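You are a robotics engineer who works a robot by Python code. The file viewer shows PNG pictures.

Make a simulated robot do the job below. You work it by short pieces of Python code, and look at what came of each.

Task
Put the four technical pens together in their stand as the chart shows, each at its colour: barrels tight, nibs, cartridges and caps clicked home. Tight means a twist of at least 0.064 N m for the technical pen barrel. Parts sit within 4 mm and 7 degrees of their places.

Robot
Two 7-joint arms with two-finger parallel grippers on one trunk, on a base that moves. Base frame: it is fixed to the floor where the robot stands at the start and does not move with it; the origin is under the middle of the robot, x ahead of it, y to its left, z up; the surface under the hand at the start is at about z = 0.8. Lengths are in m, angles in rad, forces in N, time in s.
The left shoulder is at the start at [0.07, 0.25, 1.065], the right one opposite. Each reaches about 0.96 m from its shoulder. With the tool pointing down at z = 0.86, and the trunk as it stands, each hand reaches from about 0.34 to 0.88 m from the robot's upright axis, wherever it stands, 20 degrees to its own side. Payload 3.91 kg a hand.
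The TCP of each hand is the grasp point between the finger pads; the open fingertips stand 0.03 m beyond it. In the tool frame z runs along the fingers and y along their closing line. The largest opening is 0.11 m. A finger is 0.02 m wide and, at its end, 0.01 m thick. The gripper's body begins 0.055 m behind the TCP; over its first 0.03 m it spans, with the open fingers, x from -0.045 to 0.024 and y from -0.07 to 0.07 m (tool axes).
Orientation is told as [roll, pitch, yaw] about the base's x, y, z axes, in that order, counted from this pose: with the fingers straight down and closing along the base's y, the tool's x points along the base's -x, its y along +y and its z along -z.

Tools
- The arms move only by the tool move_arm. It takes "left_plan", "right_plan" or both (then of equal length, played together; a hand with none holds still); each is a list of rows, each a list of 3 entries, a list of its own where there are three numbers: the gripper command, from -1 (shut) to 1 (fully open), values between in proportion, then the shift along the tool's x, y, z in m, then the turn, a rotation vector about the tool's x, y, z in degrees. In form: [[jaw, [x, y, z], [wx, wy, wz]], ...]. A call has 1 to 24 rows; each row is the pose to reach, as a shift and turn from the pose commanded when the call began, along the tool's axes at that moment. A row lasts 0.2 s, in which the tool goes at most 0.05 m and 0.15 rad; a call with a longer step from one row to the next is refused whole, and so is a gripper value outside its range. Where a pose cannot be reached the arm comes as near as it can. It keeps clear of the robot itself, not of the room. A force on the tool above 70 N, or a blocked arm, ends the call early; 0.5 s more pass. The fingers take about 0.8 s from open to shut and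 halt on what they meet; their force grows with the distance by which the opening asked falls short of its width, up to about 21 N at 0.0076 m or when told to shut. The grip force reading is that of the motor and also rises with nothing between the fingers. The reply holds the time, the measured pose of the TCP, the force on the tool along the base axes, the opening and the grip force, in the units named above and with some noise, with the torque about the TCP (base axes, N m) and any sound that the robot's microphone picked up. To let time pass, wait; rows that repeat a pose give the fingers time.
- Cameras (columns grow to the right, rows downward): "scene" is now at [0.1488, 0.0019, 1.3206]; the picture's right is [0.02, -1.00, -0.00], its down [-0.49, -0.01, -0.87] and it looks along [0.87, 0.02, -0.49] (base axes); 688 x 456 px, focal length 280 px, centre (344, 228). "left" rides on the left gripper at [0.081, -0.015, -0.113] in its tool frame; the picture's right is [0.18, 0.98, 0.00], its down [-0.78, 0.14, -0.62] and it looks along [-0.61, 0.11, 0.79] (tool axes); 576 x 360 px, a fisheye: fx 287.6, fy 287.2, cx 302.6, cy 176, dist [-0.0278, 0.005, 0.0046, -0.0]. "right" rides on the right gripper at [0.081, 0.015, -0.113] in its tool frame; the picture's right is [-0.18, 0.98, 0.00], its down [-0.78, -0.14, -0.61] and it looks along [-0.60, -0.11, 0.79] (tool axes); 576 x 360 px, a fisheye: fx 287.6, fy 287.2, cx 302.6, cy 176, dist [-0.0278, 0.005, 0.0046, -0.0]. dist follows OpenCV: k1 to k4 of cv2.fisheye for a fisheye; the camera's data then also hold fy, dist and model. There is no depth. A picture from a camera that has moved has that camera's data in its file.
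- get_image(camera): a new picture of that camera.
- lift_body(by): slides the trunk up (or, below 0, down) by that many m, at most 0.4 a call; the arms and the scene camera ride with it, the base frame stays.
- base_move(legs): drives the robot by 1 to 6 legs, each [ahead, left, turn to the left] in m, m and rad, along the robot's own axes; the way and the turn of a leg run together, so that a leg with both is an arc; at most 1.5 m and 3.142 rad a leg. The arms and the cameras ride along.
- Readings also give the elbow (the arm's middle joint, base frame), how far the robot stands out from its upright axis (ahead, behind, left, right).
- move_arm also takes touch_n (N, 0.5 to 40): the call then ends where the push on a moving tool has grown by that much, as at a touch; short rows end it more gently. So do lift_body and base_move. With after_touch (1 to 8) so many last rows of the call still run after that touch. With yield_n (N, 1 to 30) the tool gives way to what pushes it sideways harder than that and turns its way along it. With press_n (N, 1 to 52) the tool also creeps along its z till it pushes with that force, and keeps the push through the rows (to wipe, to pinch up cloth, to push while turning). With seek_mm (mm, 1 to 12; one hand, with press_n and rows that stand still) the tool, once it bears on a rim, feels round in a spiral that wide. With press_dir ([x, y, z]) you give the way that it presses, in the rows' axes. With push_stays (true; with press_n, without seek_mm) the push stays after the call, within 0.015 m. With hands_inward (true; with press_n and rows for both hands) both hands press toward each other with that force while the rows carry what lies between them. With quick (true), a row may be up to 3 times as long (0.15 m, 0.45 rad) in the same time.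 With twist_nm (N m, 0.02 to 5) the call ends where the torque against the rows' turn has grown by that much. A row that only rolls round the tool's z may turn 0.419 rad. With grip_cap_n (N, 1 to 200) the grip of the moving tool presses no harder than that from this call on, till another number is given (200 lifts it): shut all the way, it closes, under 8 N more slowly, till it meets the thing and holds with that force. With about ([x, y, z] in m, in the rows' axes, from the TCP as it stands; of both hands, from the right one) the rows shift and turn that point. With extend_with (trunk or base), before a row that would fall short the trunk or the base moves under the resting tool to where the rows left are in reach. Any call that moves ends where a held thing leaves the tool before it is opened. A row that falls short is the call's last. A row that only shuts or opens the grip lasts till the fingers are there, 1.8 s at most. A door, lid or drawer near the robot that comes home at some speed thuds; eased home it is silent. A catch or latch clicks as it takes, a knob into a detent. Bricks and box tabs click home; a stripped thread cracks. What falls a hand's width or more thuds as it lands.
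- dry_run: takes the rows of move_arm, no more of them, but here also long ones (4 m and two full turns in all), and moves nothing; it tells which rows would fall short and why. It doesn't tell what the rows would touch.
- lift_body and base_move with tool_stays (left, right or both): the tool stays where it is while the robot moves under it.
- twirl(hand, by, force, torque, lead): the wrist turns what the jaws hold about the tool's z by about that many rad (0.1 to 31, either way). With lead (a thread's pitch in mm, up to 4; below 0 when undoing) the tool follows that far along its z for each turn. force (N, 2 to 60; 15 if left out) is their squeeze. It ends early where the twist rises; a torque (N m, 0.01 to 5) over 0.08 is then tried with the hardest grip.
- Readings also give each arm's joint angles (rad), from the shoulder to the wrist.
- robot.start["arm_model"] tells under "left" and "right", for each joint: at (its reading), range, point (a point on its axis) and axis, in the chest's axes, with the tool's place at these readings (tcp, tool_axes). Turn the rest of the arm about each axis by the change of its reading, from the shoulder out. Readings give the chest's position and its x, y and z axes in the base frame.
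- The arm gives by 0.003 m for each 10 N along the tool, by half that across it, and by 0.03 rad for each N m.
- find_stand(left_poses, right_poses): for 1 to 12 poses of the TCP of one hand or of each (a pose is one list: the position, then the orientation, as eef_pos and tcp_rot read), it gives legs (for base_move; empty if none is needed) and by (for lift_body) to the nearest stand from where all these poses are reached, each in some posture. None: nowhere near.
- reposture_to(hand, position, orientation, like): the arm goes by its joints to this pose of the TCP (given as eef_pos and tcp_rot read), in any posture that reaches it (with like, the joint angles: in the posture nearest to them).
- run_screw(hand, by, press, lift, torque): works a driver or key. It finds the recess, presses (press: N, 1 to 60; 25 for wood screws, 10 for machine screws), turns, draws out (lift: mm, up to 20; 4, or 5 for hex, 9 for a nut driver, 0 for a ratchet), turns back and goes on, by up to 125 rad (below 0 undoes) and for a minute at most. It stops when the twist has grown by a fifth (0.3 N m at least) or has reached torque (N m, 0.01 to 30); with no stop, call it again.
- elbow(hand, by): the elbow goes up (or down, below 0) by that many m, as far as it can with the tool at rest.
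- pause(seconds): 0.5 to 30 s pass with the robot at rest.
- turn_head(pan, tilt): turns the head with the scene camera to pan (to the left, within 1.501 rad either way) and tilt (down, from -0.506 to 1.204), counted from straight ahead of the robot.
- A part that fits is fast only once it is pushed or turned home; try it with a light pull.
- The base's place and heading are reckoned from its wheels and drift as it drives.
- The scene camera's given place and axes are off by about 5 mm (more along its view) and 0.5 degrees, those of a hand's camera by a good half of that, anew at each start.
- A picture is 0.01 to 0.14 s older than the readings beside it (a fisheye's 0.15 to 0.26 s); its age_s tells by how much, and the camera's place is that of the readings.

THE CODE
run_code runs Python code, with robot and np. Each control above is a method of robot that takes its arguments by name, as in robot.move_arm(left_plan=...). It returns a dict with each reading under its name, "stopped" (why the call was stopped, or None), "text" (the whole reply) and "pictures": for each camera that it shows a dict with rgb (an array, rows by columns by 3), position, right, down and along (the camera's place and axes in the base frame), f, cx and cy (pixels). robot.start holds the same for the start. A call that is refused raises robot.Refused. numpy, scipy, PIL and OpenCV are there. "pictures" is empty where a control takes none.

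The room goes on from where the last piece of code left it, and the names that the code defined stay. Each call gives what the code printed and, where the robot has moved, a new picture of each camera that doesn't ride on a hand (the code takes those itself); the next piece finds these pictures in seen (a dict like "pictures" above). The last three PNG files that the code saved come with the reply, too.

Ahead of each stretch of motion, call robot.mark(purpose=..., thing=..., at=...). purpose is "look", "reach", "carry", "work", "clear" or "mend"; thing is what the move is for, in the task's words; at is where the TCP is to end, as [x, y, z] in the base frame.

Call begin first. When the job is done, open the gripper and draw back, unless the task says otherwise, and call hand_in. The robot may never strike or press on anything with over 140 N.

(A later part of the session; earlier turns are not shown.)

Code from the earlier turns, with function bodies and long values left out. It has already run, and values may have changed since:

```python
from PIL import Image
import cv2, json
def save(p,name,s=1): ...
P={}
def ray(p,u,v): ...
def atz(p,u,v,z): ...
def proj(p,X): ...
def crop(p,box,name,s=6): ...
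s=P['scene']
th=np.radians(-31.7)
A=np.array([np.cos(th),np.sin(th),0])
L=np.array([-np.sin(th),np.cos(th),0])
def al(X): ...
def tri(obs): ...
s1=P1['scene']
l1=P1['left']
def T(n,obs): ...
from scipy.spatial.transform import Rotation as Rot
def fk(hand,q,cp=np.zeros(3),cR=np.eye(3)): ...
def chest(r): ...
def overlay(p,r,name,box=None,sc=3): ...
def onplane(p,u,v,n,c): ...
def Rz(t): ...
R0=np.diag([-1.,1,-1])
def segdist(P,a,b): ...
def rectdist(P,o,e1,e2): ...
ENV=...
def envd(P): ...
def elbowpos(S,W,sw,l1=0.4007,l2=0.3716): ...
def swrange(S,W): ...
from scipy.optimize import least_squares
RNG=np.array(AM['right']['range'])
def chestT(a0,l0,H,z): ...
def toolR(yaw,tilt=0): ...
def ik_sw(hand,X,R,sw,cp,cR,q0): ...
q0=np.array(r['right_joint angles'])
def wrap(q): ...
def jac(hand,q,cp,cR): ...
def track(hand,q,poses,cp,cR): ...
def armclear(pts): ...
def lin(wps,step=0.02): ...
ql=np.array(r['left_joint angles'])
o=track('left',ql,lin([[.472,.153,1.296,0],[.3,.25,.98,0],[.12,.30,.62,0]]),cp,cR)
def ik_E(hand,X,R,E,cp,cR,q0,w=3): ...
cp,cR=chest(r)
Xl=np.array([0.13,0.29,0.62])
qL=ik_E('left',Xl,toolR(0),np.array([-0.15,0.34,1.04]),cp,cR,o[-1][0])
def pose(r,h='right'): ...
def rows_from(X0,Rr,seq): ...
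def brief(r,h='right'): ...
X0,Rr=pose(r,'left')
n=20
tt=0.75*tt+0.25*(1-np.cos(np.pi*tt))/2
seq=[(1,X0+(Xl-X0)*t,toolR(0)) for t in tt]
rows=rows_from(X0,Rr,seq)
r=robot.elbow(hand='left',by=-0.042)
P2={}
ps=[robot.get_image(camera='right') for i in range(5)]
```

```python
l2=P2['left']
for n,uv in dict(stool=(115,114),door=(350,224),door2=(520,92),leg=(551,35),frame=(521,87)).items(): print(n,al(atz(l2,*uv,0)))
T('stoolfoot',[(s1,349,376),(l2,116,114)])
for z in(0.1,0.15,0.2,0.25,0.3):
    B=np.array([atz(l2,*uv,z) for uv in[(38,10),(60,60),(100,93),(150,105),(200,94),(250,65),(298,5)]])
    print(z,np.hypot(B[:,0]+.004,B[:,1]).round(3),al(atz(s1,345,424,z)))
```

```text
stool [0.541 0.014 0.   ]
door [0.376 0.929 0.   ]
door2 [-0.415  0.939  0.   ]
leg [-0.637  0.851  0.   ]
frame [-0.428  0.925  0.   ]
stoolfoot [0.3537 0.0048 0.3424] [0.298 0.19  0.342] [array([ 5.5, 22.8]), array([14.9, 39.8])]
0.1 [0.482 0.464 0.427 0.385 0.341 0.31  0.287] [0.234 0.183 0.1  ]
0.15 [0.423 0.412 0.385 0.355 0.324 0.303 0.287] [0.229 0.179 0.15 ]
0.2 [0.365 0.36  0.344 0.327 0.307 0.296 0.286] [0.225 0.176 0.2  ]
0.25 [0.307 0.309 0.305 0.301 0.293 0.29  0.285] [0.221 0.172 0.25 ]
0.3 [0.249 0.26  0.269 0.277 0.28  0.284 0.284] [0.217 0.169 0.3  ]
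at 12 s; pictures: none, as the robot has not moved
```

```python
T('stoolfoot',[(s1,349,376),(P['left'],267,19),(l1,274,11)])
def simcycle(a0,l0,H,z,verbose=False):
    cp,cR=chestT(a0,l0,H,z);res=[]
    q=q0.copy();pts,_,t,TR=fk('right',q,cp,cR)
    for pa,pl,yw,sl in [(.812,.37,-70,.53),(.872,.75,0,.73),(.812,.8,-70,.53),(.872,.37,0,.73),(.812,.56,-70,.6),(.872,.56,0,.53),(.812,.45,-70,.53)]:
        best=None
        for sw in (30,45,60):
            qq=ik_sw('right',np.array([pa,pl,.84]),toolR(yw),sw,cp,cR,np.array([1.1,1.1,-2,1.4,-1.6,.7,-1.8-np.radians(yw)]))
            if qq is None or (qq<RNG[:,0]).any() or (qq>RNG[:,1]).any(): continue
            lm=max((pl+sl)/2,0.6)
            o=track('right',qq,lin([[pa,pl,.84,yw],[.83,pl,1.08,yw],[.72,(pl+lm)/2,1.15,yw*.7],[.6,lm,1.12,yw*.3],[.49,sl,0.97,0]],0.03),cp,cR)
            Q=np.array([x[0] for x in o])
            sc=(max(x[1] for x in o),min(armclear(x[2]) for x in o),Q[:,1].max(),np.abs(np.diff(Q,axis=0)).sum(),Q[:,3].max(),Q[:,4].min(),Q[:,2].min(),sw)
            key=sc[0]*100+max(0,.03-sc[1])*100+sc[3]*.1
            if best is None or key<best[0]: best=(key,sc)
        res.append(None if best is None else np.round(best[1],3))
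    return res
np.set_printoptions(suppress=True,linewidth=160)
for cand in [(0.12,0.53,48,1.40),(0.12,0.53,48,1.47),(0.12,0.54,56,1.40),(0.12,0.54,56,1.47),(0.07,0.54,56,1.40)]:
    print(cand)
    for x in simcycle(*cand): print('   ',x)
```

```text
stoolfoot [ 0.5326  0.0327 -0.0433] [ 0.436  0.308 -0.043] [array([ 2.5, -2.1]), array([ 2. , -2.2]), array([ 1.2, -0.2])]
(0.12, 0.53, 48, 1.4)
    [ 0.     0.06   1.774  5.592  2.479 -2.49  -1.87  45.   ]
    [ 0.     0.043  0.929  5.574  2.143 -2.052 -2.195 60.   ]
    [ 0.     0.046  1.072  5.46   2.461 -2.521 -2.466 60.   ]
    [ 0.     0.045  1.775  6.963  2.399 -2.155 -1.948 45.   ]
    [ 0.     0.047  1.422  4.901  2.422 -2.346 -2.011 60.   ]
    [ 0.     0.043  1.422  6.148  2.479 -2.494 -2.051 60.   ]
    [ 0.     0.042  1.626  5.13   2.479 -2.491 -1.57  60.   ]
(0.12, 0.53, 48, 1.47)
    [ 0.     0.063  1.693  5.549  2.348 -2.593 -1.649 45.   ]
    [ 0.     0.047  0.882  6.211  2.053 -2.148 -2.243 60.   ]
    [ 0.     0.042  0.97   5.8    2.309 -2.636 -2.49  60.   ]
    [ 0.     0.045  1.709  6.814  2.323 -2.442 -1.217 60.   ]
    [ 0.     0.047  1.384  4.818  2.323 -2.456 -1.959 60.   ]
    [ 0.     0.044  1.383  6.286  2.348 -2.595 -1.986 60.   ]
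    [ 0.     0.042  1.556  5.074  2.348 -2.594 -1.568 60.   ]
(0.12, 0.54, 56, 1.4)
    None
    [ 0.     0.04   1.218  5.767  2.264 -2.175 -2.07  60.   ]
    [ 0.009  0.051  1.289  6.041  2.512 -2.681 -2.558 45.   ]
    [ 0.     0.046  2.013  7.805  2.495 -2.209 -2.247 30.   ]
    [ 0.002  0.047  1.695  5.002  2.508 -2.467 -1.531 60.   ]
    [ 0.014  0.04   1.695  8.211  2.512 -2.679 -2.544 45.   ]
    [ 0.014  0.047  1.896  9.406  2.512 -2.694 -1.526 45.   ]
(0.12, 0.54, 56, 1.47)
    [ 0.     0.067  1.918  6.343  2.426 -2.708 -1.593 30.   ]
    [ 0.     0.043  1.184  6.171  2.173 -2.282 -2.063 60.   ]
    [ 0.     0.047  1.274  6.064  2.382 -2.769 -2.376 60.   ]
    [ 0.     0.045  1.902  7.704  2.411 -2.367 -1.793 30.   ]
    [ 0.     0.047  1.636  4.901  2.412 -2.571 -1.553 60.   ]
    [ 0.     0.044  1.634  6.381  2.426 -2.717 -1.668 60.   ]
    [ 0.     0.048  1.807  5.532  2.426 -2.708 -1.415 45.   ]
(0.07, 0.54, 56, 1.4)
    [ 0.     0.061  1.942  6.283  2.46  -2.495 -2.246 30.   ]
    [ 0.     0.048  1.222  5.964  2.185 -2.11  -2.088 60.   ]
    [ 0.     0.041  1.472  5.979  2.447 -2.507 -2.398 60.   ]
    [ 0.     0.051  1.942  7.901  2.375 -2.143 -2.191 30.   ]
    [ 0.     0.04   1.67   4.824  2.414 -2.359 -1.61  60.   ]
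    [ 0.     0.049  1.668  6.331  2.46  -2.489 -1.782 60.   ]
    [ 0.     0.041  1.825  5.264  2.46  -2.487 -1.693 45.   ]
at 12 s; pictures: none, as the robot has not moved
```

```python
robot.mark(purpose="reach",thing="pen stand and parts rack",at=[0.865,0.289,1.29])
r=robot.base_move(legs=[[0.2125,0.270,0.0],[0.177,0.080,0.2845]])
brief(r);print(r['robot x, y, heading'],al([*r['robot x, y, heading'][:2],0]))
r=robot.turn_head(pan=-0.45,tilt=1.05)
P3={}
for c in ['scene','left','right']:
    P3[c]=robot.get_image(camera=c)['pictures'][c]
    save(P3[c],c+'.png',2)
```

```text
t 16.4 stopped None pos [0.8575, 0.2785, 1.2922] rot [-0.001, 0.002, 0.285] F [-0.6, 0.1, 0.6] T [0.03, 0.0, 0.01] w 0.1099 gf 0.1 q [1.379, 0.85, -0.974, 2.169, -1.415, 2.014, -1.826] elbow [0.8462, -0.055, 1.3228] chest [0.3668, 0.3667, 1.3636]
[0.3613, 0.3703, 0.284] [0.113 0.505 0.   ]
at 18 s; pictures: scene, scene.png, left.png, right.png
```

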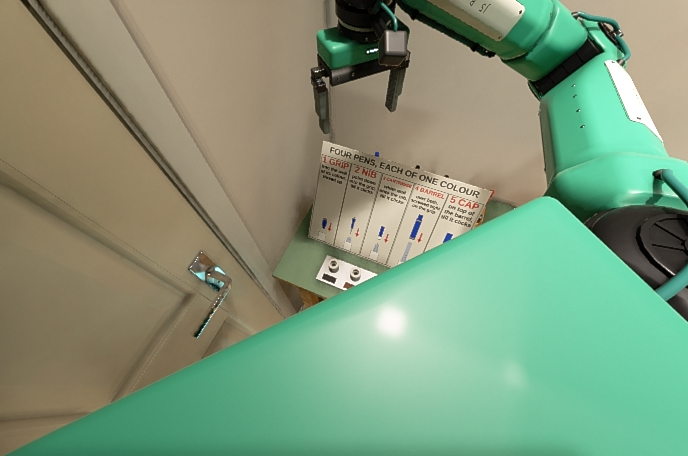

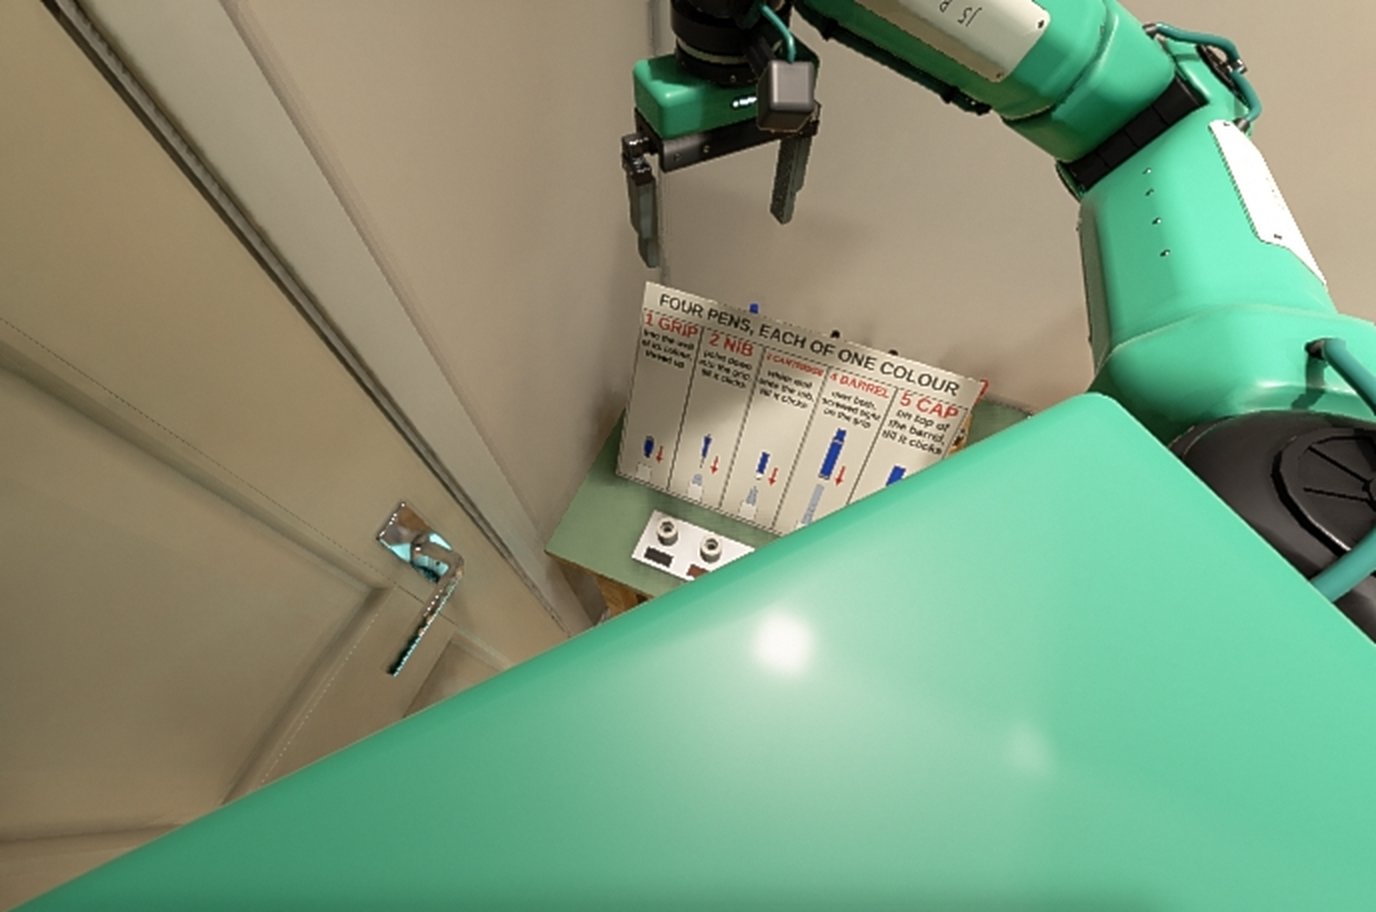

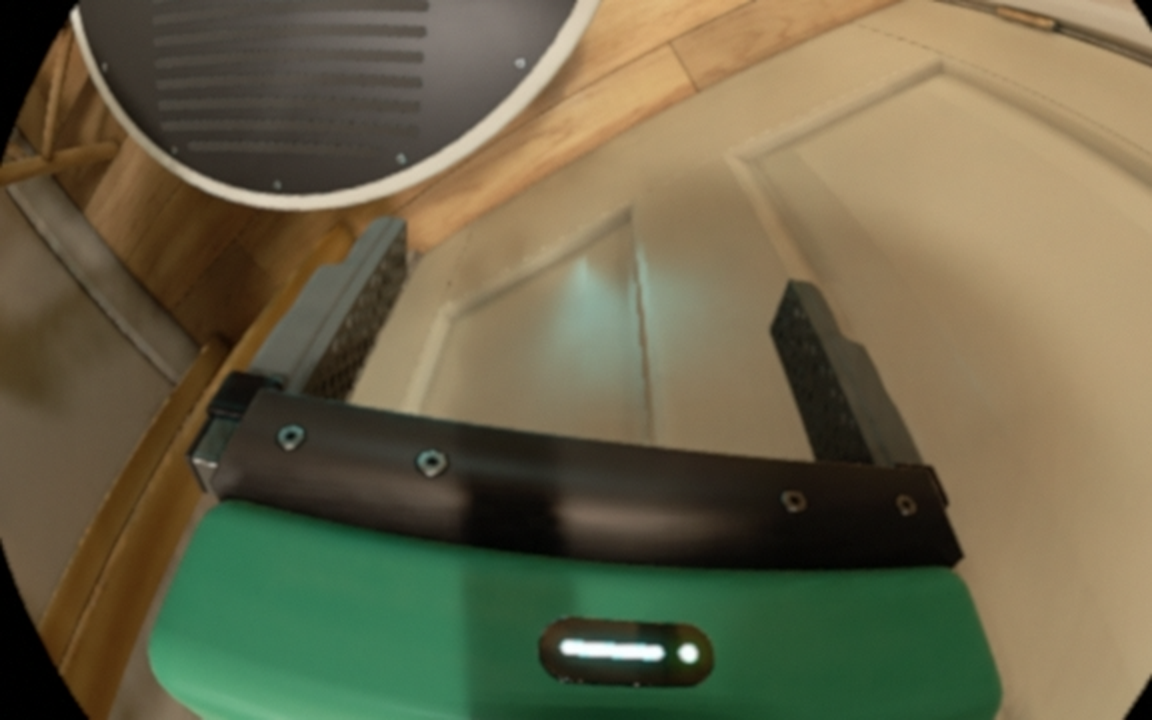

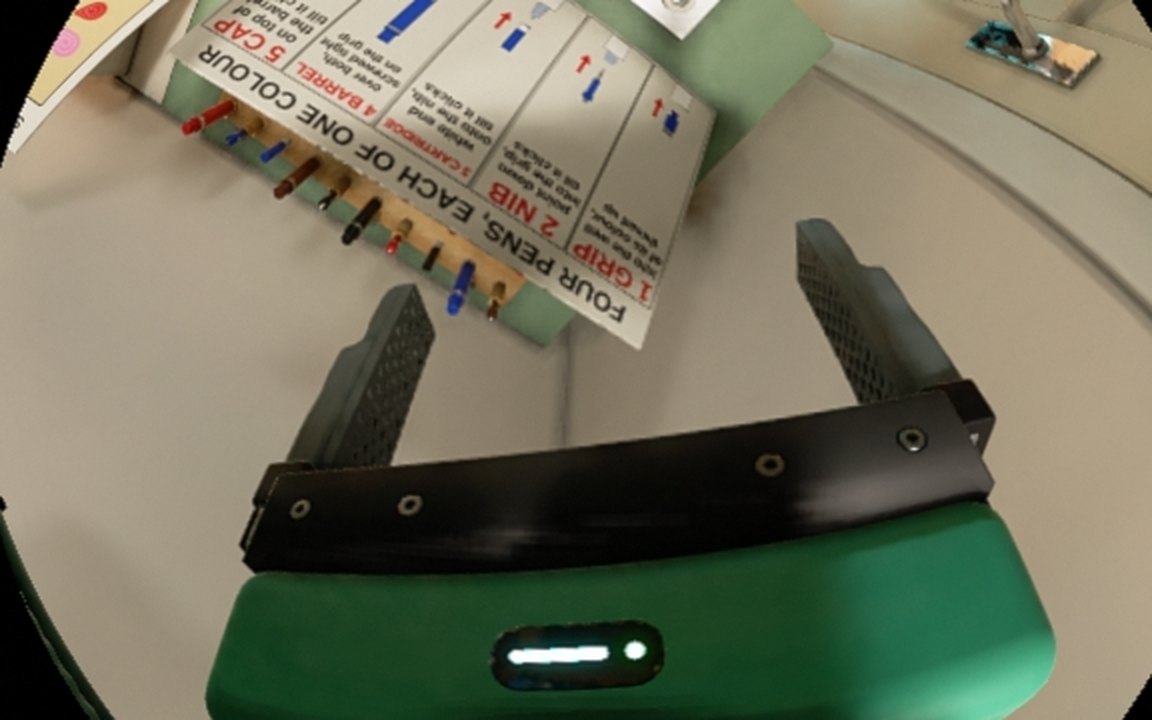

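```python
s3=P3['scene'];r3=P3['right']
crop(r3,(70,0,340,190),'a.png',5)
crop(s3,(290,125,520,305),'b.png',5)
T('chartTL',[(s3,323,140.7),(r3,320,174)])
T('chartTR',[(s3,495,191),(r3,84.5,26.5)])
T('chartBL',[(s3,307.5,236.5),(r3,358,53)])
T('tableFL',[(s3,272,275),(r3,416.5,22)])
T('bluebarreltop',[(s3,377,153),(r3,226.5,154.5)])
T('redbarreltop',[(s3,492.5,191.5),(r3,93,65)])
T('blackbarreltop',[(s3,417.5,166.5),(r3,174,118.5)])
print('tableBL',al(atz(r3,273,173,0.785)))
def az(p,u,v):
    d=ray(p,u,v);return al(p['position'])[:2],np.array([d@A,d@L])
def inter2(obs):
    M=np.zeros((2,2));b=np.zeros(2)
    for o,d in obs:
        d=d/np.linalg.norm(d);Q=np.eye(2)-np.outer(d,d);M+=Q;b+=Q@o
    return np.linalg.solve(M,b)
print(inter2([az(s1,313,50),az(r3,283,200)]),inter2([az(s1,313,50),az(s3,330,20)]),inter2([az(r3,283,200),az(s3,330,20)]))
```

```text
chartTL [1.0558 0.3274 1.0389] [0.726 0.833 1.039] [array([1.1, 0.9]), array([1.5, 1.7])]
chartTR [ 0.8088 -0.0336  1.0637] [0.706 0.396 1.064] [array([ 0.1, -0.1]), array([ 0.2, -0. ])]
chartBL [0.9065 0.4077 0.7942] [0.557 0.823 0.794] [array([2.3, 0.9]), array([2.9, 2. ])]
tableFL [0.809  0.5319 0.7679] [0.409 0.878 0.768] [array([1.3, 0.6]), array([1.4, 1.2])]
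bluebarreltop [1.1373 0.1406 0.8844] [0.894 0.717 0.884] [array([ 1.9, -0. ]), array([2.7, 0.7])]
redbarreltop [ 0.9092 -0.1529  0.9101] [0.854 0.348 0.91 ] [array([ 1.6, -1.1]), array([ 2.1, -1. ])]
blackbarreltop [1.0333 0.04   0.9167] [0.858 0.577 0.917] [array([ 1.9, -0.7]), array([ 2.8, -0.4])]
tableBL [0.943 0.86  0.785]
[0.83894245 0.83380445] [0.87413207 0.87009622] [0.96455749 0.91146596]
at 18 s; pictures: a.png, b.png
```

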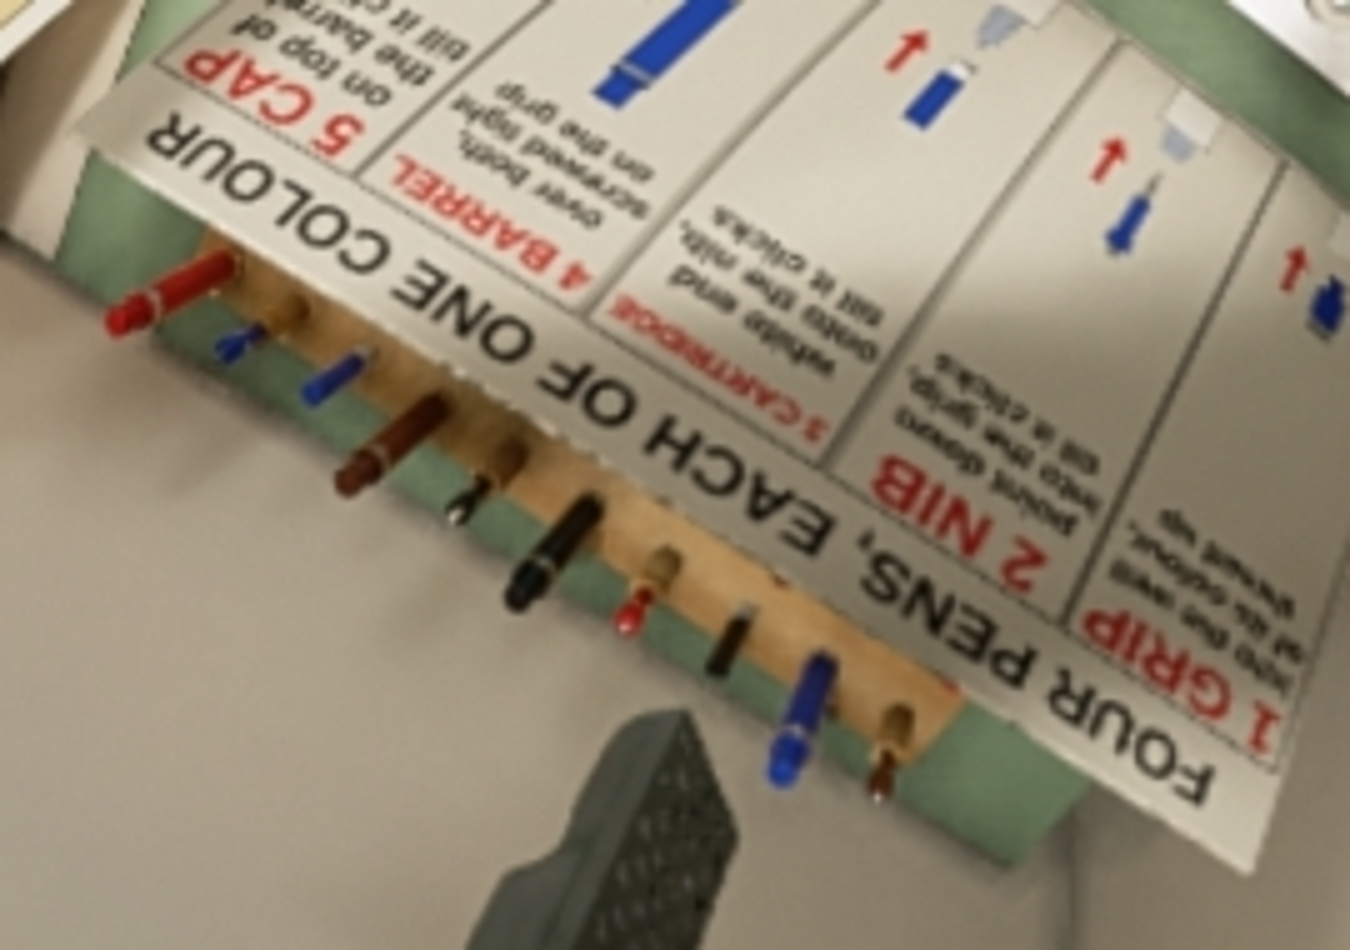

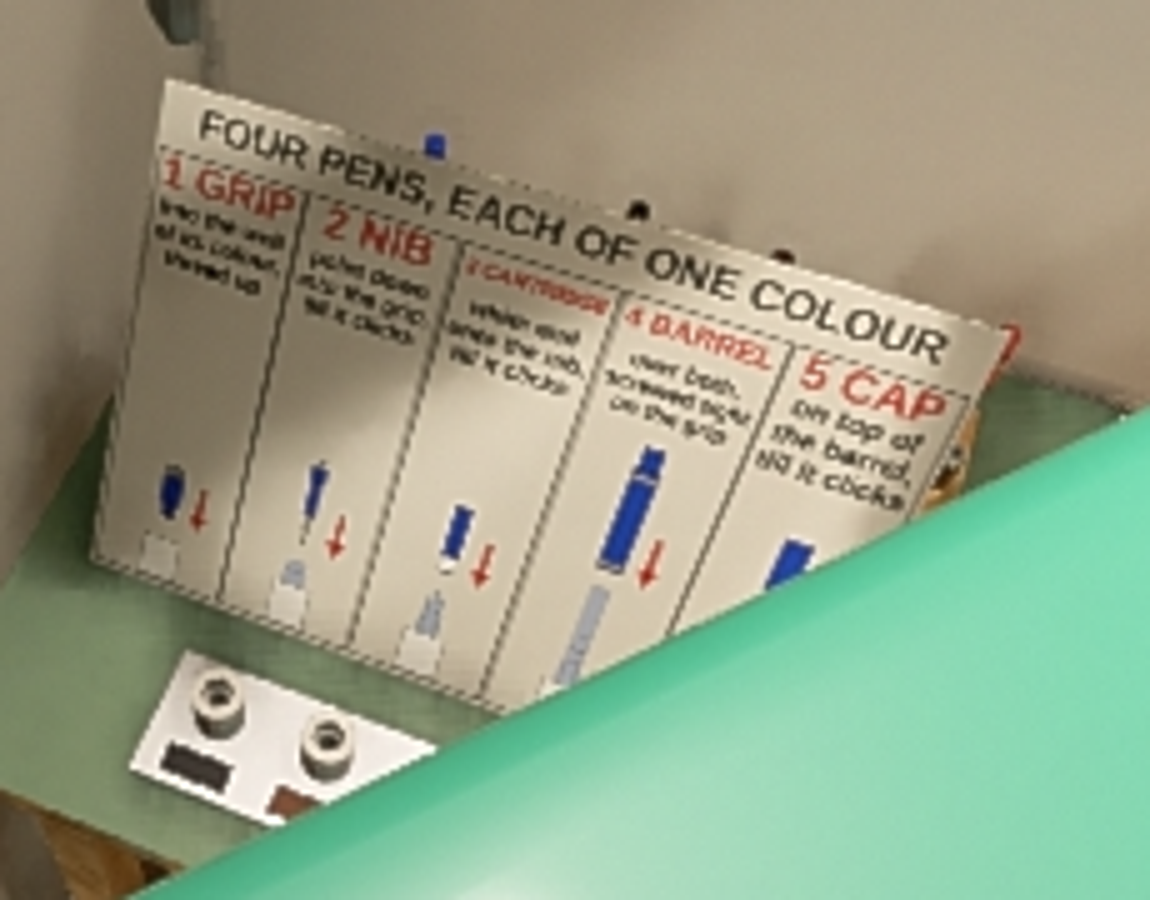

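```python
def camR(p):
    M=np.array([p['right'],p['down'],p['along']]).T
    U,_,Vt=np.linalg.svd(M);return U@Vt
for rr,p in [(robot.start,P['right']),(r,P3['right'])]:
    X,R=pose(rr);print(R.T@(p['position']-X),Rot.from_matrix(R.T@camR(p)).as_rotvec())
    pts,_,t,TR=fk('right',rr['right_joint angles'],*chest(rr));print('  fk',TR.T@(p['position']-t),Rot.from_matrix(TR.T@camR(p)).as_rotvec())
brief(r,'left')
WB=Rz(th)
def tpose(r,h='right'):
    X,R=pose(r,h);return WB.T@X,WB.T@R
def tchest(r):
    cp,cR=chest(r);return WB.T@cp,WB.T@cR
def yawof(R): return np.degrees(np.arctan2(-R[1,0],-R[0,0]))
ENV.update(wall=0.945,lwall=0.895,chart=(np.array([.56,.39,.785]),np.array([0,.455,0]),np.array([.15,0,.279])),sketch=(np.array([.739,-.17,.785]),np.array([0,.405,0]),np.array([.115,0,.29])))
X,R=tpose(r);print(X,yawof(R))
cp,cR=tchest(r);q=np.array(r['right_joint angles'])
o=track('right',q,lin([[*X,yawof(R)],[.82,.56,1.16,0]]),cp,cR)
print(o[-1][0].round(2),o[-1][2][[1,3]].round(3))
o=track('right',o[-1][0],lin([[.82,.56,1.16,0],[.82,.49,1.0,-70],[.812,.49,.84,-70]]),cp,cR)
print(o[-1][0].round(2),o[-1][2][3].round(3),min(armclear(x[2]) for x in o))
```

```text
[ 0.08001266  0.01261999 -0.1123    ] [-0.48230783 -0.57514392  1.67695324]
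  fk [ 0.07644399  0.01228066 -0.11024158] [-0.47951492 -0.57217957  1.67868975]
[ 0.08191118  0.01308507 -0.11344955] [-0.48163771 -0.57856311  1.68205175]
  fk [ 0.07710651  0.01375537 -0.11111248] [-0.47826542 -0.57570962  1.67994587]
t 17.8 stopped None pos [0.4088, 0.6826, 0.6202] rot [0.001, -0.003, 0.281] F [-0.1, 0.1, 0.1] T [0.0, 0.03, 0.02] w 0.1102 gf 0.0 q [-0.614, 0.415, -0.347, 1.625, 0.143, -0.908, 0.435] elbow [0.1281, 0.722, 1.0542] chest [0.367, 0.3669, 1.3636]
[0.58349444 0.68806081 1.292     ] 48.02929716122846
[ 1.06  1.32 -1.01  1.83 -1.67  1.67 -1.83] [[0.349 0.386 1.364]
 [0.705 0.209 1.317]]
[ 0.62  1.21 -1.26  1.54 -1.9   0.99 -0.71] [0.687 0.211 1.24 ] 0.020240918063121352
at 18 s; pictures: none, as the robot has not moved
```

```python
cp2=cp+[0,0,0.045]
qq=ik_sw('right',np.array([.812,.49,.84]),toolR(-70),45,cp2,cR,np.array([1.1,1.1,-2,1.4,-1.6,.7,-.6]));print(qq.round(2))
o=track('right',qq,lin([[.812,.49,.84,-70],[.82,.49,1.0,-70],[.81,.56,1.16,0]]),cp2,cR)
qT=o[-1][0];print(qT.round(2),o[-1][2][3].round(3))
for sw in(90,80,70,60):
    x=ik_sw('right',np.array([.81,.56,1.16]),toolR(0),sw,cp2,cR,q);
    o=track('right',x,lin([[.81,.56,1.16,0],[.82,.49,1.0,-70],[.812,.49,.84,-70]]),cp2,cR)
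    print(sw,x.round(2),fk('right',x,cp2,cR)[0][3].round(3),o[-1][0].round(2),round(min(armclear(x[2]) for x in o),3))
for t in np.linspace(0,1,6):
    pts,_,tc,TR=fk('right',q+(qT-q)*t,cp2,cR);print(tc.round(3),TR[:,2].round(2),pts[3].round(2))
```

```text
[ 1.29  1.07 -2.3   1.43 -1.61  0.58 -0.64]
[ 1.92  1.31 -2.14  1.85 -1.55  1.33 -1.8 ] [0.709 0.215 1.439]
90 [ 1.22  1.34 -1.33  1.85 -1.67  1.5  -1.81] [0.705 0.205 1.377] [ 0.78  1.15 -1.56  1.43 -1.84  0.84 -0.7 ] 0.029
80 [ 1.81  1.33 -2.01  1.85 -1.57  1.36 -1.8 ] [0.709 0.212 1.428] [ 1.23  1.09 -2.21  1.43 -1.65  0.62 -0.65] 0.039
70 [ 2.18  1.24 -2.48  1.85 -1.47  1.21 -1.81] [0.71  0.226 1.477] [ 1.41  1.   -2.52  1.43 -1.5   0.49 -0.65] 0.043
60 [ 2.36  1.13 -2.76  1.85 -1.36  1.07 -1.83] [0.707 0.249 1.523] [ 1.41  1.   -2.52  1.43 -1.5   0.49 -0.65] 0.043
[0.581 0.684 1.34 ] [ 0.  0. -1.] [0.75 0.4  1.37]
[0.617 0.687 1.31 ] [-0.   -0.03 -1.  ] [0.75 0.36 1.4 ]
[0.662 0.676 1.277] [-0.01 -0.04 -1.  ] [0.74 0.33 1.42]
[0.714 0.652 1.241] [-0.01 -0.04 -1.  ] [0.74 0.29 1.43]
[0.765 0.612 1.203] [-0.01 -0.02 -1.  ] [0.72 0.25 1.44]
[0.81 0.56 1.16] [ 0. -0. -1.] [0.71 0.21 1.44]
at 18 s; pictures: none, as the robot has not moved
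```

```python
def eul(Rb): return [float(v) for v in Rot.from_matrix(Rb@R0).as_euler('xyz')]
def B(X): return [float(v) for v in WB@np.array(X,float)]
SH=[]   # shots of the right hand's camera, in the table frame
def shot(tag,r=None,n=3):
    ps=[robot.get_image(camera='right')['pictures']['right'] for i in range(n)]
    p=dict(ps[-1]);p['rgb']=np.mean([x['rgb'] for x in ps],0).round().astype(np.uint8)
    for k in('position','right','down','along'): p[k]=WB.T@np.array(p[k])
    p['tag']=tag;p['r']=r;SH.append(p);return p
qT=ik_sw('right',np.array([.81,.56,1.16]),toolR(0),82,cp2,cR,q)
robot.mark(purpose="reach",thing="black grip in the rack",at=B([.81,.56,1.16]))
r=robot.lift_body(by=0.045)
r=robot.reposture_to(hand='right',position=B([.81,.56,1.16]),orientation=eul(WB@toolR(0)),like=[float(v) for v in qT])
brief(r);print(qT.round(2),tpose(r)[0])
p=shot('over',r);save(p,'right.png',2)
crop(p,(140,0,460,130),'a.png',5)
```

```text
t 21.7 stopped None pos [0.9833, 0.0512, 1.1607] rot [-0.006, 0.0, -0.554] F [0.0, 0.0, -0.2] T [0.0, -0.05, -0.02] w 0.1099 gf 0.0 q [1.599, 1.351, -1.761, 1.859, -1.614, 1.417, -1.794] elbow [0.7123, -0.1939, 1.4095] chest [0.3668, 0.3665, 1.4121]
[ 1.7   1.34 -1.88  1.85 -1.59  1.39 -1.8 ] [0.80969842 0.5602578  1.1607    ]
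at 22 s; pictures: scene, right.png, a.png
```

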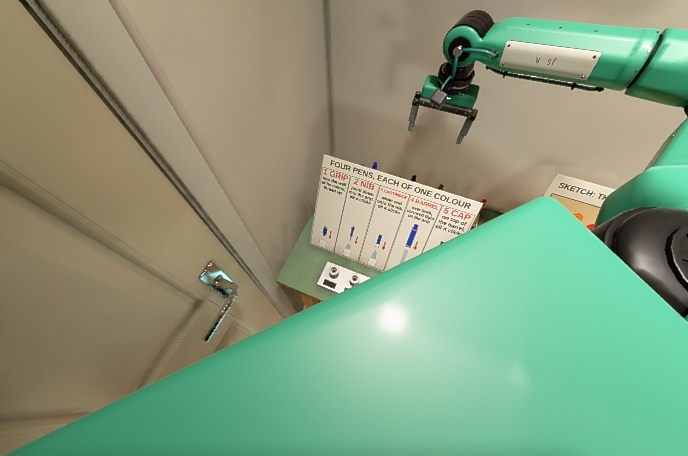

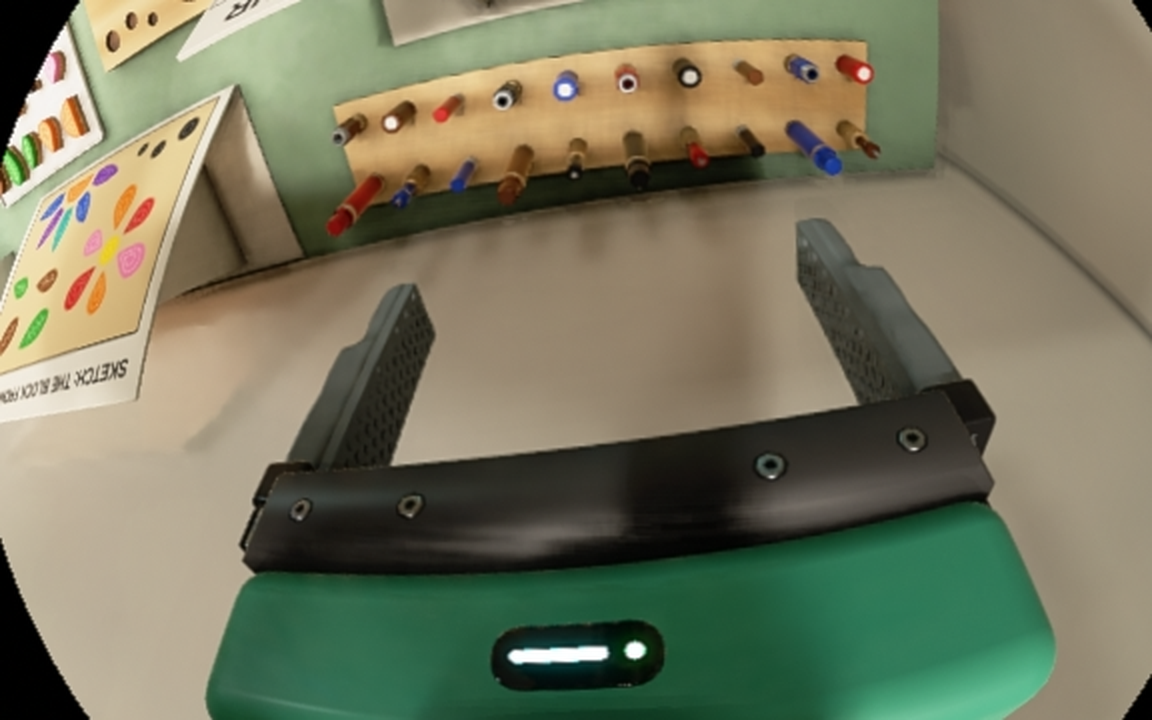

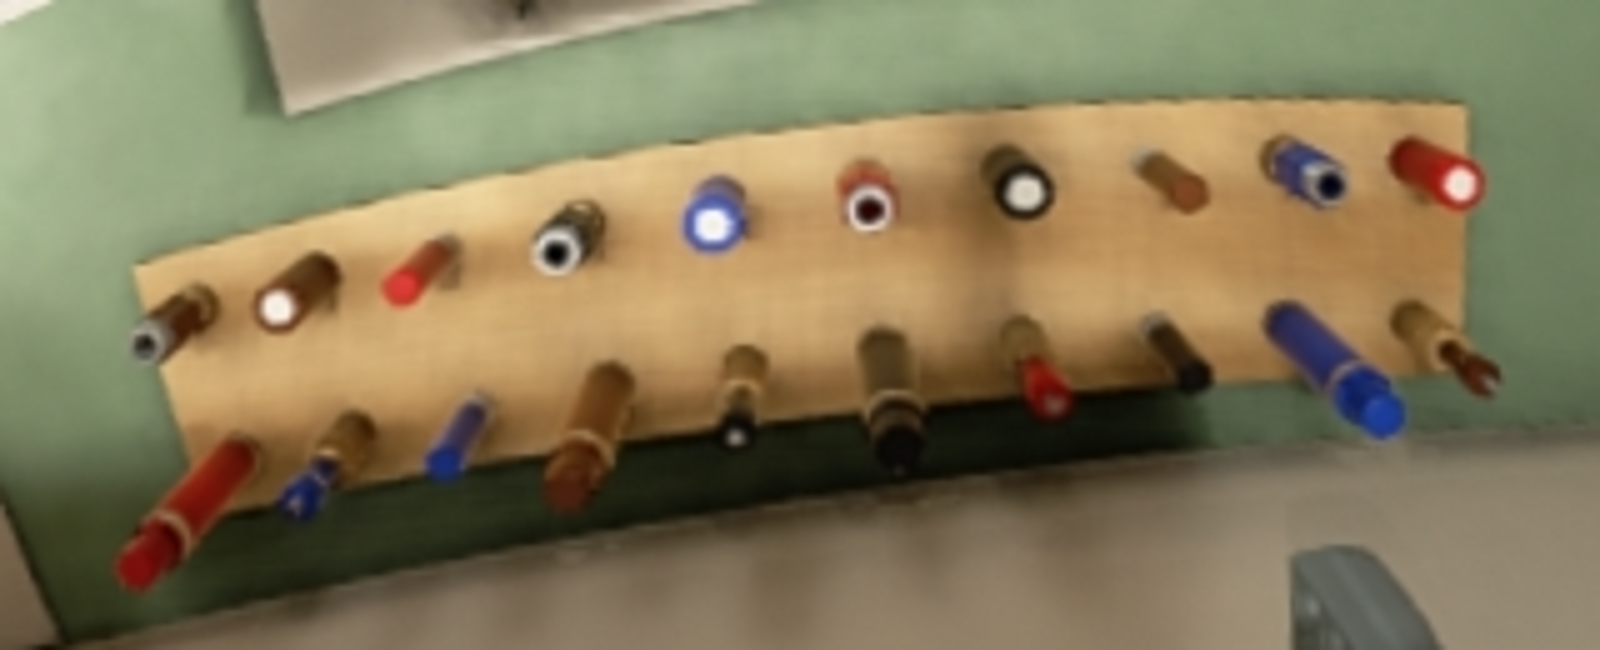

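```python
def toT(p):
    p=dict(p)
    for k in('position','right','down','along'): p[k]=WB.T@np.array(p[k])
    return p
R3=toT(r3);p0=SH[0]
def c2(u,v,box,s): return (box[0]+(u+.5)/s-.5,box[1]+(v+.5)/s-.5)
def TT(n,obs):
    X,e=tri(obs);print(n,X.round(4),e);return X
bx0=(140,0);bx3=(70,0)
back={'red barrel':((137,571),(118,322)),'blue nib':((297,503),(224,358)),'blue cart':((443,463),(314,396)),'brown barrel':((563,491),(346,483)),'black nib':((736,437),(454,518)),'black barrel':((898,452),(517,598)),'red nib':((1054,403),(626,627)),'black cart':((1195,375),(715,666)),'blue barrel':((1384,416),(783,771)),'brown nib':((1492,383),(878,795))}
for k,(a,b) in back.items(): TT(k,[(p0,*c2(*a,bx0,5)),(R3,*c2(*b,bx3,5))])
TT('rackBL',[(p0,*c2(1463,372,bx0,5)),(R3,*c2(915,765,bx3,5))])
TT('tableBL',[(p0,467.5,84),(R3,*c2(1015,865,bx3,5))])
TT('chartTR',[(p0,88.5,29.5),(R3,*c2(70,130,bx3,5))])
def az2(p,u,v): return p['position'][:2],ray(p,u,v)[:2]
print(inter2([az2(p0,520,119),az2(R3,283,200)]),inter2([az2(p0,560,154),az2(R3,284,180)]))
front={'brown grip':(145,345),'brown cap':(276,309),'red cart':(400,287),'black grip':(555,253),'blue cap':(712,226),'red grip':(869,209),'black cap':(1024,193),'brown cart':(1190,193),'blue grip':(1330,186),'red cap':(1460,185)}
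for k,a in front.items(): print(k,atz(p0,*c2(*a,bx0,5),0.835).round(4))
for a in [(135,266),(1467,103),(1463,372)]: print(atz(p0,*c2(*a,bx0,5),0.79).round(4))
```

```text
red barrel [0.8575 0.3419 0.9084] [array([-0.1,  0.1]), array([0.1, 0. ])]
blue nib [0.8548 0.3942 0.8937] [array([-0.,  0.]), array([0., 0.])]
blue cart [0.8596 0.436  0.875 ] [array([ 0.2, -0. ]), array([-0.1, -0.1])]
brown barrel [0.8626 0.4795 0.9138] [array([ 0.1, -0. ]), array([-0.1, -0. ])]
black nib [0.8645 0.5258 0.8917] [array([0.1, 0. ]), array([-0., -0.])]
black barrel [0.8702 0.5696 0.9095] [array([0.1, 0. ]), array([-0. , -0.1])]
red nib [0.872  0.6157 0.8837] [array([0.2, 0.1]), array([-0.1, -0.1])]
black cart [0.8713 0.6589 0.8753] [array([0., 0.]), array([-0., -0.])]
blue barrel [0.877  0.7062 0.9087] [array([0.1, 0.1]), array([-0. , -0.1])]
brown nib [0.8784 0.7507 0.8857] [array([0.3, 0.2]), array([-0.1, -0.2])]
rackBL [0.9009 0.7721 0.8139] [array([0.4, 0.3]), array([-0.1, -0.3])]
tableBL [0.9252 0.8488 0.8108] [array([-0.1, -0.1]), array([0. , 0.1])]
chartTR [0.7041 0.3957 1.0663] [array([ 0.1, -0. ]), array([-0.,  0.])]
[0.94389182 0.89881151] [0.9344614  0.89115831]
brown grip [0.8036 0.3319 0.835 ]
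brown cap [0.8057 0.3822 0.835 ]
red cart [0.8102 0.4252 0.835 ]
black grip [0.8117 0.4764 0.835 ]
blue cap [0.8138 0.5254 0.835 ]
red grip [0.8171 0.5729 0.835 ]
black cap [0.8189 0.62   0.835 ]
brown cart [0.8245 0.6713 0.835 ]
blue grip [0.8255 0.7171 0.835 ]
red cap [0.8271 0.7623 0.835 ]
[0.7806 0.3139 0.79  ]
[0.8065 0.7859 0.79  ]
[0.9092 0.7816 0.79  ]
at 22 s; pictures: none, as the robot has not moved
```

```python
import itertools
def boxpts(x,y,z,n=(3,5,3)): return np.array(list(itertools.product(np.linspace(*x,n[0]),np.linspace(*y,n[1]),np.linspace(*z,n[2]))))
RC=Rot.from_rotvec([-0.482,-0.577,1.679]).as_matrix();OC=np.array([0.081,0.014,-0.113])
G_body=boxpts((-.045,.024),(-.07,.07),(-.085,-.055),(3,7,3))
G_green=boxpts((-.045,.028),(-.055,.055),(-.115,-.085),(3,5,3))
G_cam=(RC@boxpts((-.018,.018),(-.018,.018),(-.028,0.002),(3,3,3)).T).T+OC
tt=np.linspace(0,2*np.pi,12,endpoint=False)
G_neck=np.array([[.036*np.cos(t),.036*np.sin(t),z] for t in tt for z in(-.115,-.135,-.15)])
def G_fing(w): return np.vstack([boxpts((-.01,.01),(sg*w/2,sg*(w/2+.012)),(-.055,.03),(2,2,5)) for sg in(-1,1)])
def housing(pts,axs):
    a=axs[5];e1=np.cross(a,[0,0,1.]);e1/=np.linalg.norm(e1);e2=np.cross(a,e1)
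    return np.array([pts[5]+a*h+rr*(np.cos(t)*e1+np.sin(t)*e2) for t in tt for h,rr in((-.036,.04),(.036,.04),(-.05,.015),(.05,.015))])
def ov(p,r,name,box,sc=5):
    im=cv2.resize(p['rgb'],None,fx=sc,fy=sc,interpolation=cv2.INTER_CUBIC)
    X,R=pose(r);pts,axs,t,TR=fk('right',r['right_joint angles'],*chest(r))
    for G,col in((G_body@R.T+X,(255,0,0)),(G_green@R.T+X,(255,255,0)),(G_cam@R.T+X,(0,0,255)),(G_neck@R.T+X,(255,0,255)),(housing(pts,axs),(0,255,255)),(G_fing(.11)@R.T+X,(255,255,255))):
        for uv in (proj(p,G)+.5)*sc: cv2.circle(im,tuple(uv.astype(int)),3,col,-1)
    Image.fromarray(im).crop([v*sc for v in box]).save(name)
ov(s,robot.start,'a.png',(430,150,640,360));ov(seen['scene'],r,'b.png',(380,0,560,160),7)
```

```text
at 22 s; pictures: a.png, b.png
```

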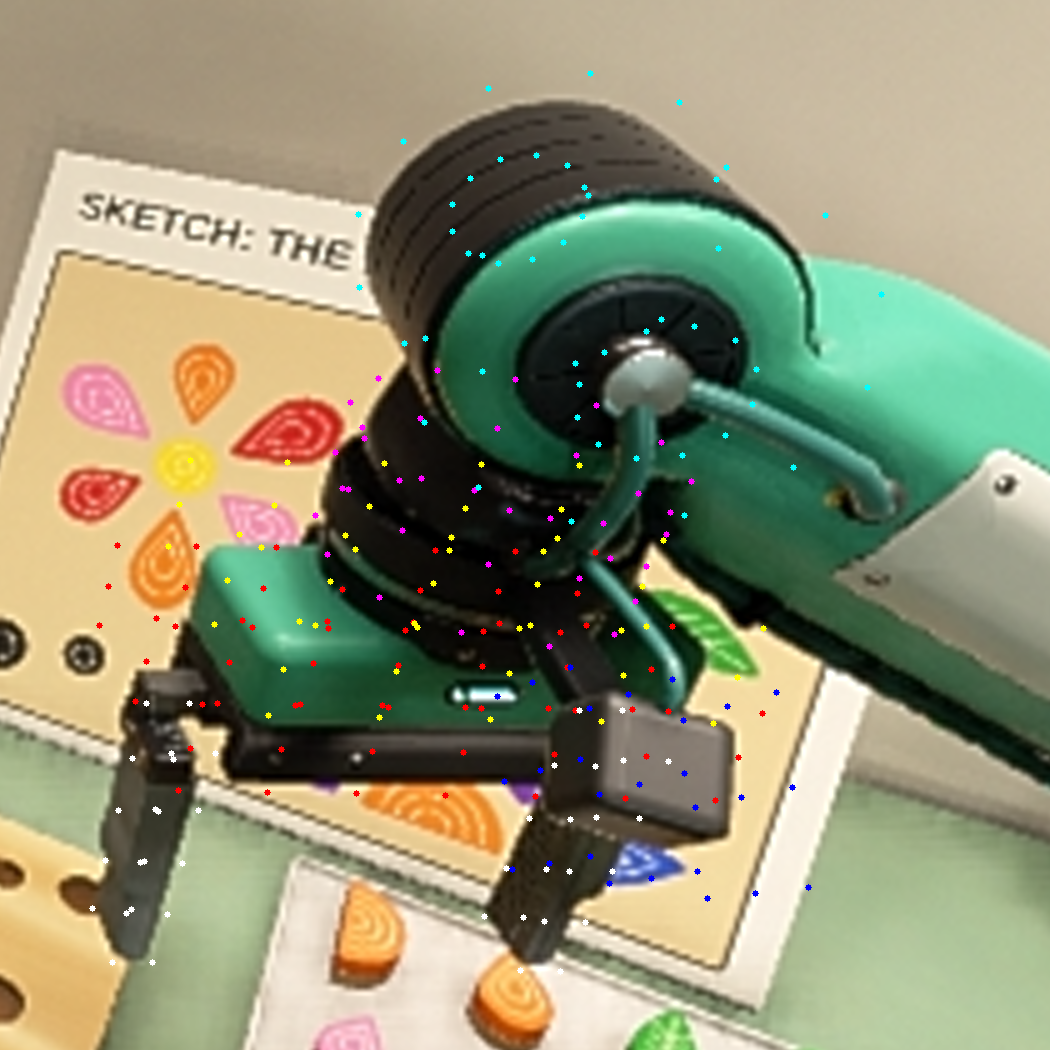

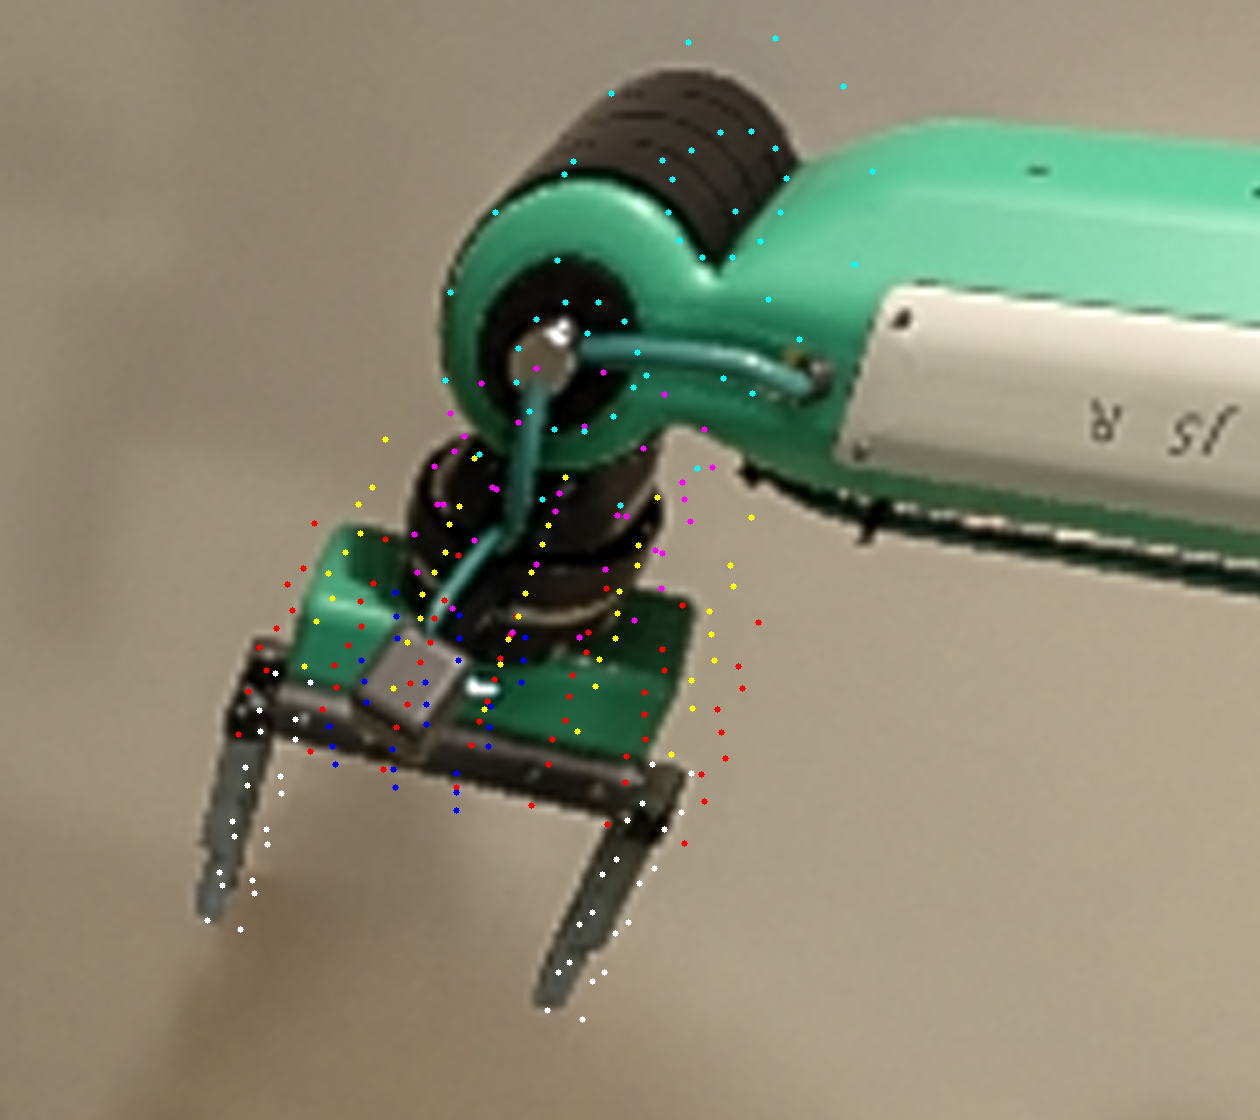

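```python
G_body=boxpts((-.045,.024),(-.058,.058),(-.09,-.055),(3,7,3))
G_green=boxpts((-.04,.028),(-.055,.055),(-.105,-.09),(3,5,2))
G_cam=(RC@boxpts((-.015,.015),(-.015,.015),(-.027,0.001),(3,3,3)).T).T+OC
def housing(pts,axs):
    a=axs[5];e1=np.cross(a,[0,0,1.]);e1/=np.linalg.norm(e1);e2=np.cross(a,e1)
    return np.array([pts[5]+a*h+rr*(np.cos(t)*e1+np.sin(t)*e2) for t in tt for h,rr in((-.036,.036),(.036,.036),(-.048,.012),(.048,.012))])
ENV.update(wall=0.94,lwall=0.893,chart=(np.array([.555,.39,.785]),np.array([.012,.445,0]),np.array([.15,0,.282])))
def gv(w): return float(np.clip(2*w/0.11-1,-1,1))
def mkpath(wps,rad=0.06,vmax=0.047,wmax=0.14,acc=0.02,endv=0.008):
    """wps: rows of a,l,z,yaw,tilt,grip ; returns per-row samples"""
    W=np.array(wps,float);sc=np.array([1,1,1,np.radians(1)*vmax/wmax,np.radians(1)*vmax/wmax,0])
    def d(a,b):
        e=(b-a)*sc;return max(np.linalg.norm(e[:3]),np.linalg.norm(e[3:5]))
    pts=[W[0]]
    for i in range(1,len(W)-1):
        r_=rad[i-1] if np.ndim(rad) else rad
        d0=d(W[i-1],W[i]);d1=d(W[i],W[i+1])
        a=W[i]+(W[i-1]-W[i])*min(r_/d0,.5 if i>1 else .9);b=W[i]+(W[i+1]-W[i])*min(r_/d1,.5 if i<len(W)-2 else .9)
        for t in np.linspace(0,1,12): pts.append((1-t)**2*a+2*t*(1-t)*W[i]+t*t*b)
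    pts.append(W[-1]);pts=np.array(pts)
    S=np.r_[0,np.cumsum([d(a,b)+1e-9 for a,b in zip(pts[:-1],pts[1:])])]
    for n in range(1,80):
        k=np.arange(n);v=np.minimum(vmax,np.minimum(acc*(k+1),endv+acc*.75*(n-1-k)))
        if v.sum()>=S[-1]: break
    ss=np.cumsum(v)*S[-1]/v.sum()
    return np.array([[np.interp(x,S,pts[:,j]) for j in range(6)] for x in ss])
def check(path,r,hang=0.0,verbose=True):
    cp,cR=tchest(r);q=np.array(r['right_joint angles'])
    X,R=tpose(r);_,_,t,TR=fk('right',q,cp,cR)
    fine=[];prev=np.r_[X,yawof(R),path[0][4],path[0][5]]
    prev[3]+=360*round((path[0][3]-prev[3])/360)
    for x in path:
        for u in(1/3,2/3,1): fine.append(prev+(x-prev)*u)
        prev=x
    poses=[(x[:3],toolR(x[3],x[4])) for x in fine]
    o=track('right',q,poses,cp,cR);res={}
    for (X,R),x,f in zip(poses,o,fine):
        pts,axs,_,_=fk('right',x[0],cp,cR)
        u=np.linspace(0,.8,14)[:,None]
        for n,Pp,rr in(('body',np.vstack([G_body,G_green,G_neck])@R.T+X,0),('cam',G_cam@R.T+X,0),('wrist',housing(pts,axs),0),('tip',np.vstack([G_fing(.045),[[0,0,hang]]])@R.T+X,0),('arm',np.vstack([pts[3]+(pts[5]-pts[3])*u,pts[1]+(pts[3]-pts[1])*u]),.05)):
            e=envd(Pp).min(0)-rr;j=e.argmin()
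            if n not in res or e[j]<res[n][0]: res[n]=(round(e[j],3),['wall','lwall','chart','sketch'][j])
    Q=np.array([x[0] for x in o])
    if verbose: print(len(path),'rows',res,'err %.4f'%max(x[1] for x in o),'qend',Q[-1].round(2),'elbow',o[-1][2][3].round(3),'j2max %.2f'%Q[:,1].max(),'j4max %.2f'%Q[:,3].max())
    return res,o
CMD=[np.array([.81,.56,1.16]),toolR(0)]
def cur6(g,yaw=None):
    R=CMD[1];y=yawof(R)
    if yaw is not None: y+=360*round((yaw-y)/360)
    tl=np.degrees(np.arcsin(np.clip(-(Rz(np.radians(y)).T@R[:,2])[0],-1,1)))
    return [*CMD[0],y,tl,g]
path=mkpath([cur6(gv(.04)),[.82,.51,1.08,-55,0,gv(.04)],[.81,.482,.96,-80,0,gv(.04)]])
print(path.round(3));check(path,r);
```

```text
[[  0.811   0.557   1.155  -3.168   0.     -0.273]
 [  0.812   0.551   1.146  -9.505   0.     -0.273]
 [  0.813   0.545   1.135 -16.95    0.     -0.273]
 [  0.814   0.538   1.125 -24.396   0.     -0.273]
 [  0.816   0.531   1.114 -31.842   0.     -0.273]
 [  0.817   0.524   1.103 -39.287   0.     -0.273]
 [  0.818   0.517   1.092 -46.733   0.     -0.273]
 [  0.819   0.51    1.074 -54.178   0.     -0.273]
 [  0.817   0.503   1.047 -61.624   0.     -0.273]
 [  0.814   0.494   1.012 -69.069   0.     -0.273]
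 [  0.812   0.488   0.984 -75.089   0.     -0.273]
 [  0.811   0.483   0.966 -78.733   0.     -0.273]
 [  0.81    0.482   0.96  -80.      0.     -0.273]]
13 rows {'body': (np.float64(0.042), 'chart'), 'cam': (np.float64(0.081), 'chart'), 'wrist': (np.float64(0.072), 'wall'), 'tip': (np.float64(0.071), 'chart'), 'arm': (np.float64(0.096), 'wall')} err 0.0002 qend [ 1.27  1.34 -1.94  1.7  -1.75  0.93 -0.47] elbow [0.704 0.206 1.373] j2max 1.40 j4max 1.85
at 22 s; pictures: none, as the robot has not moved
```

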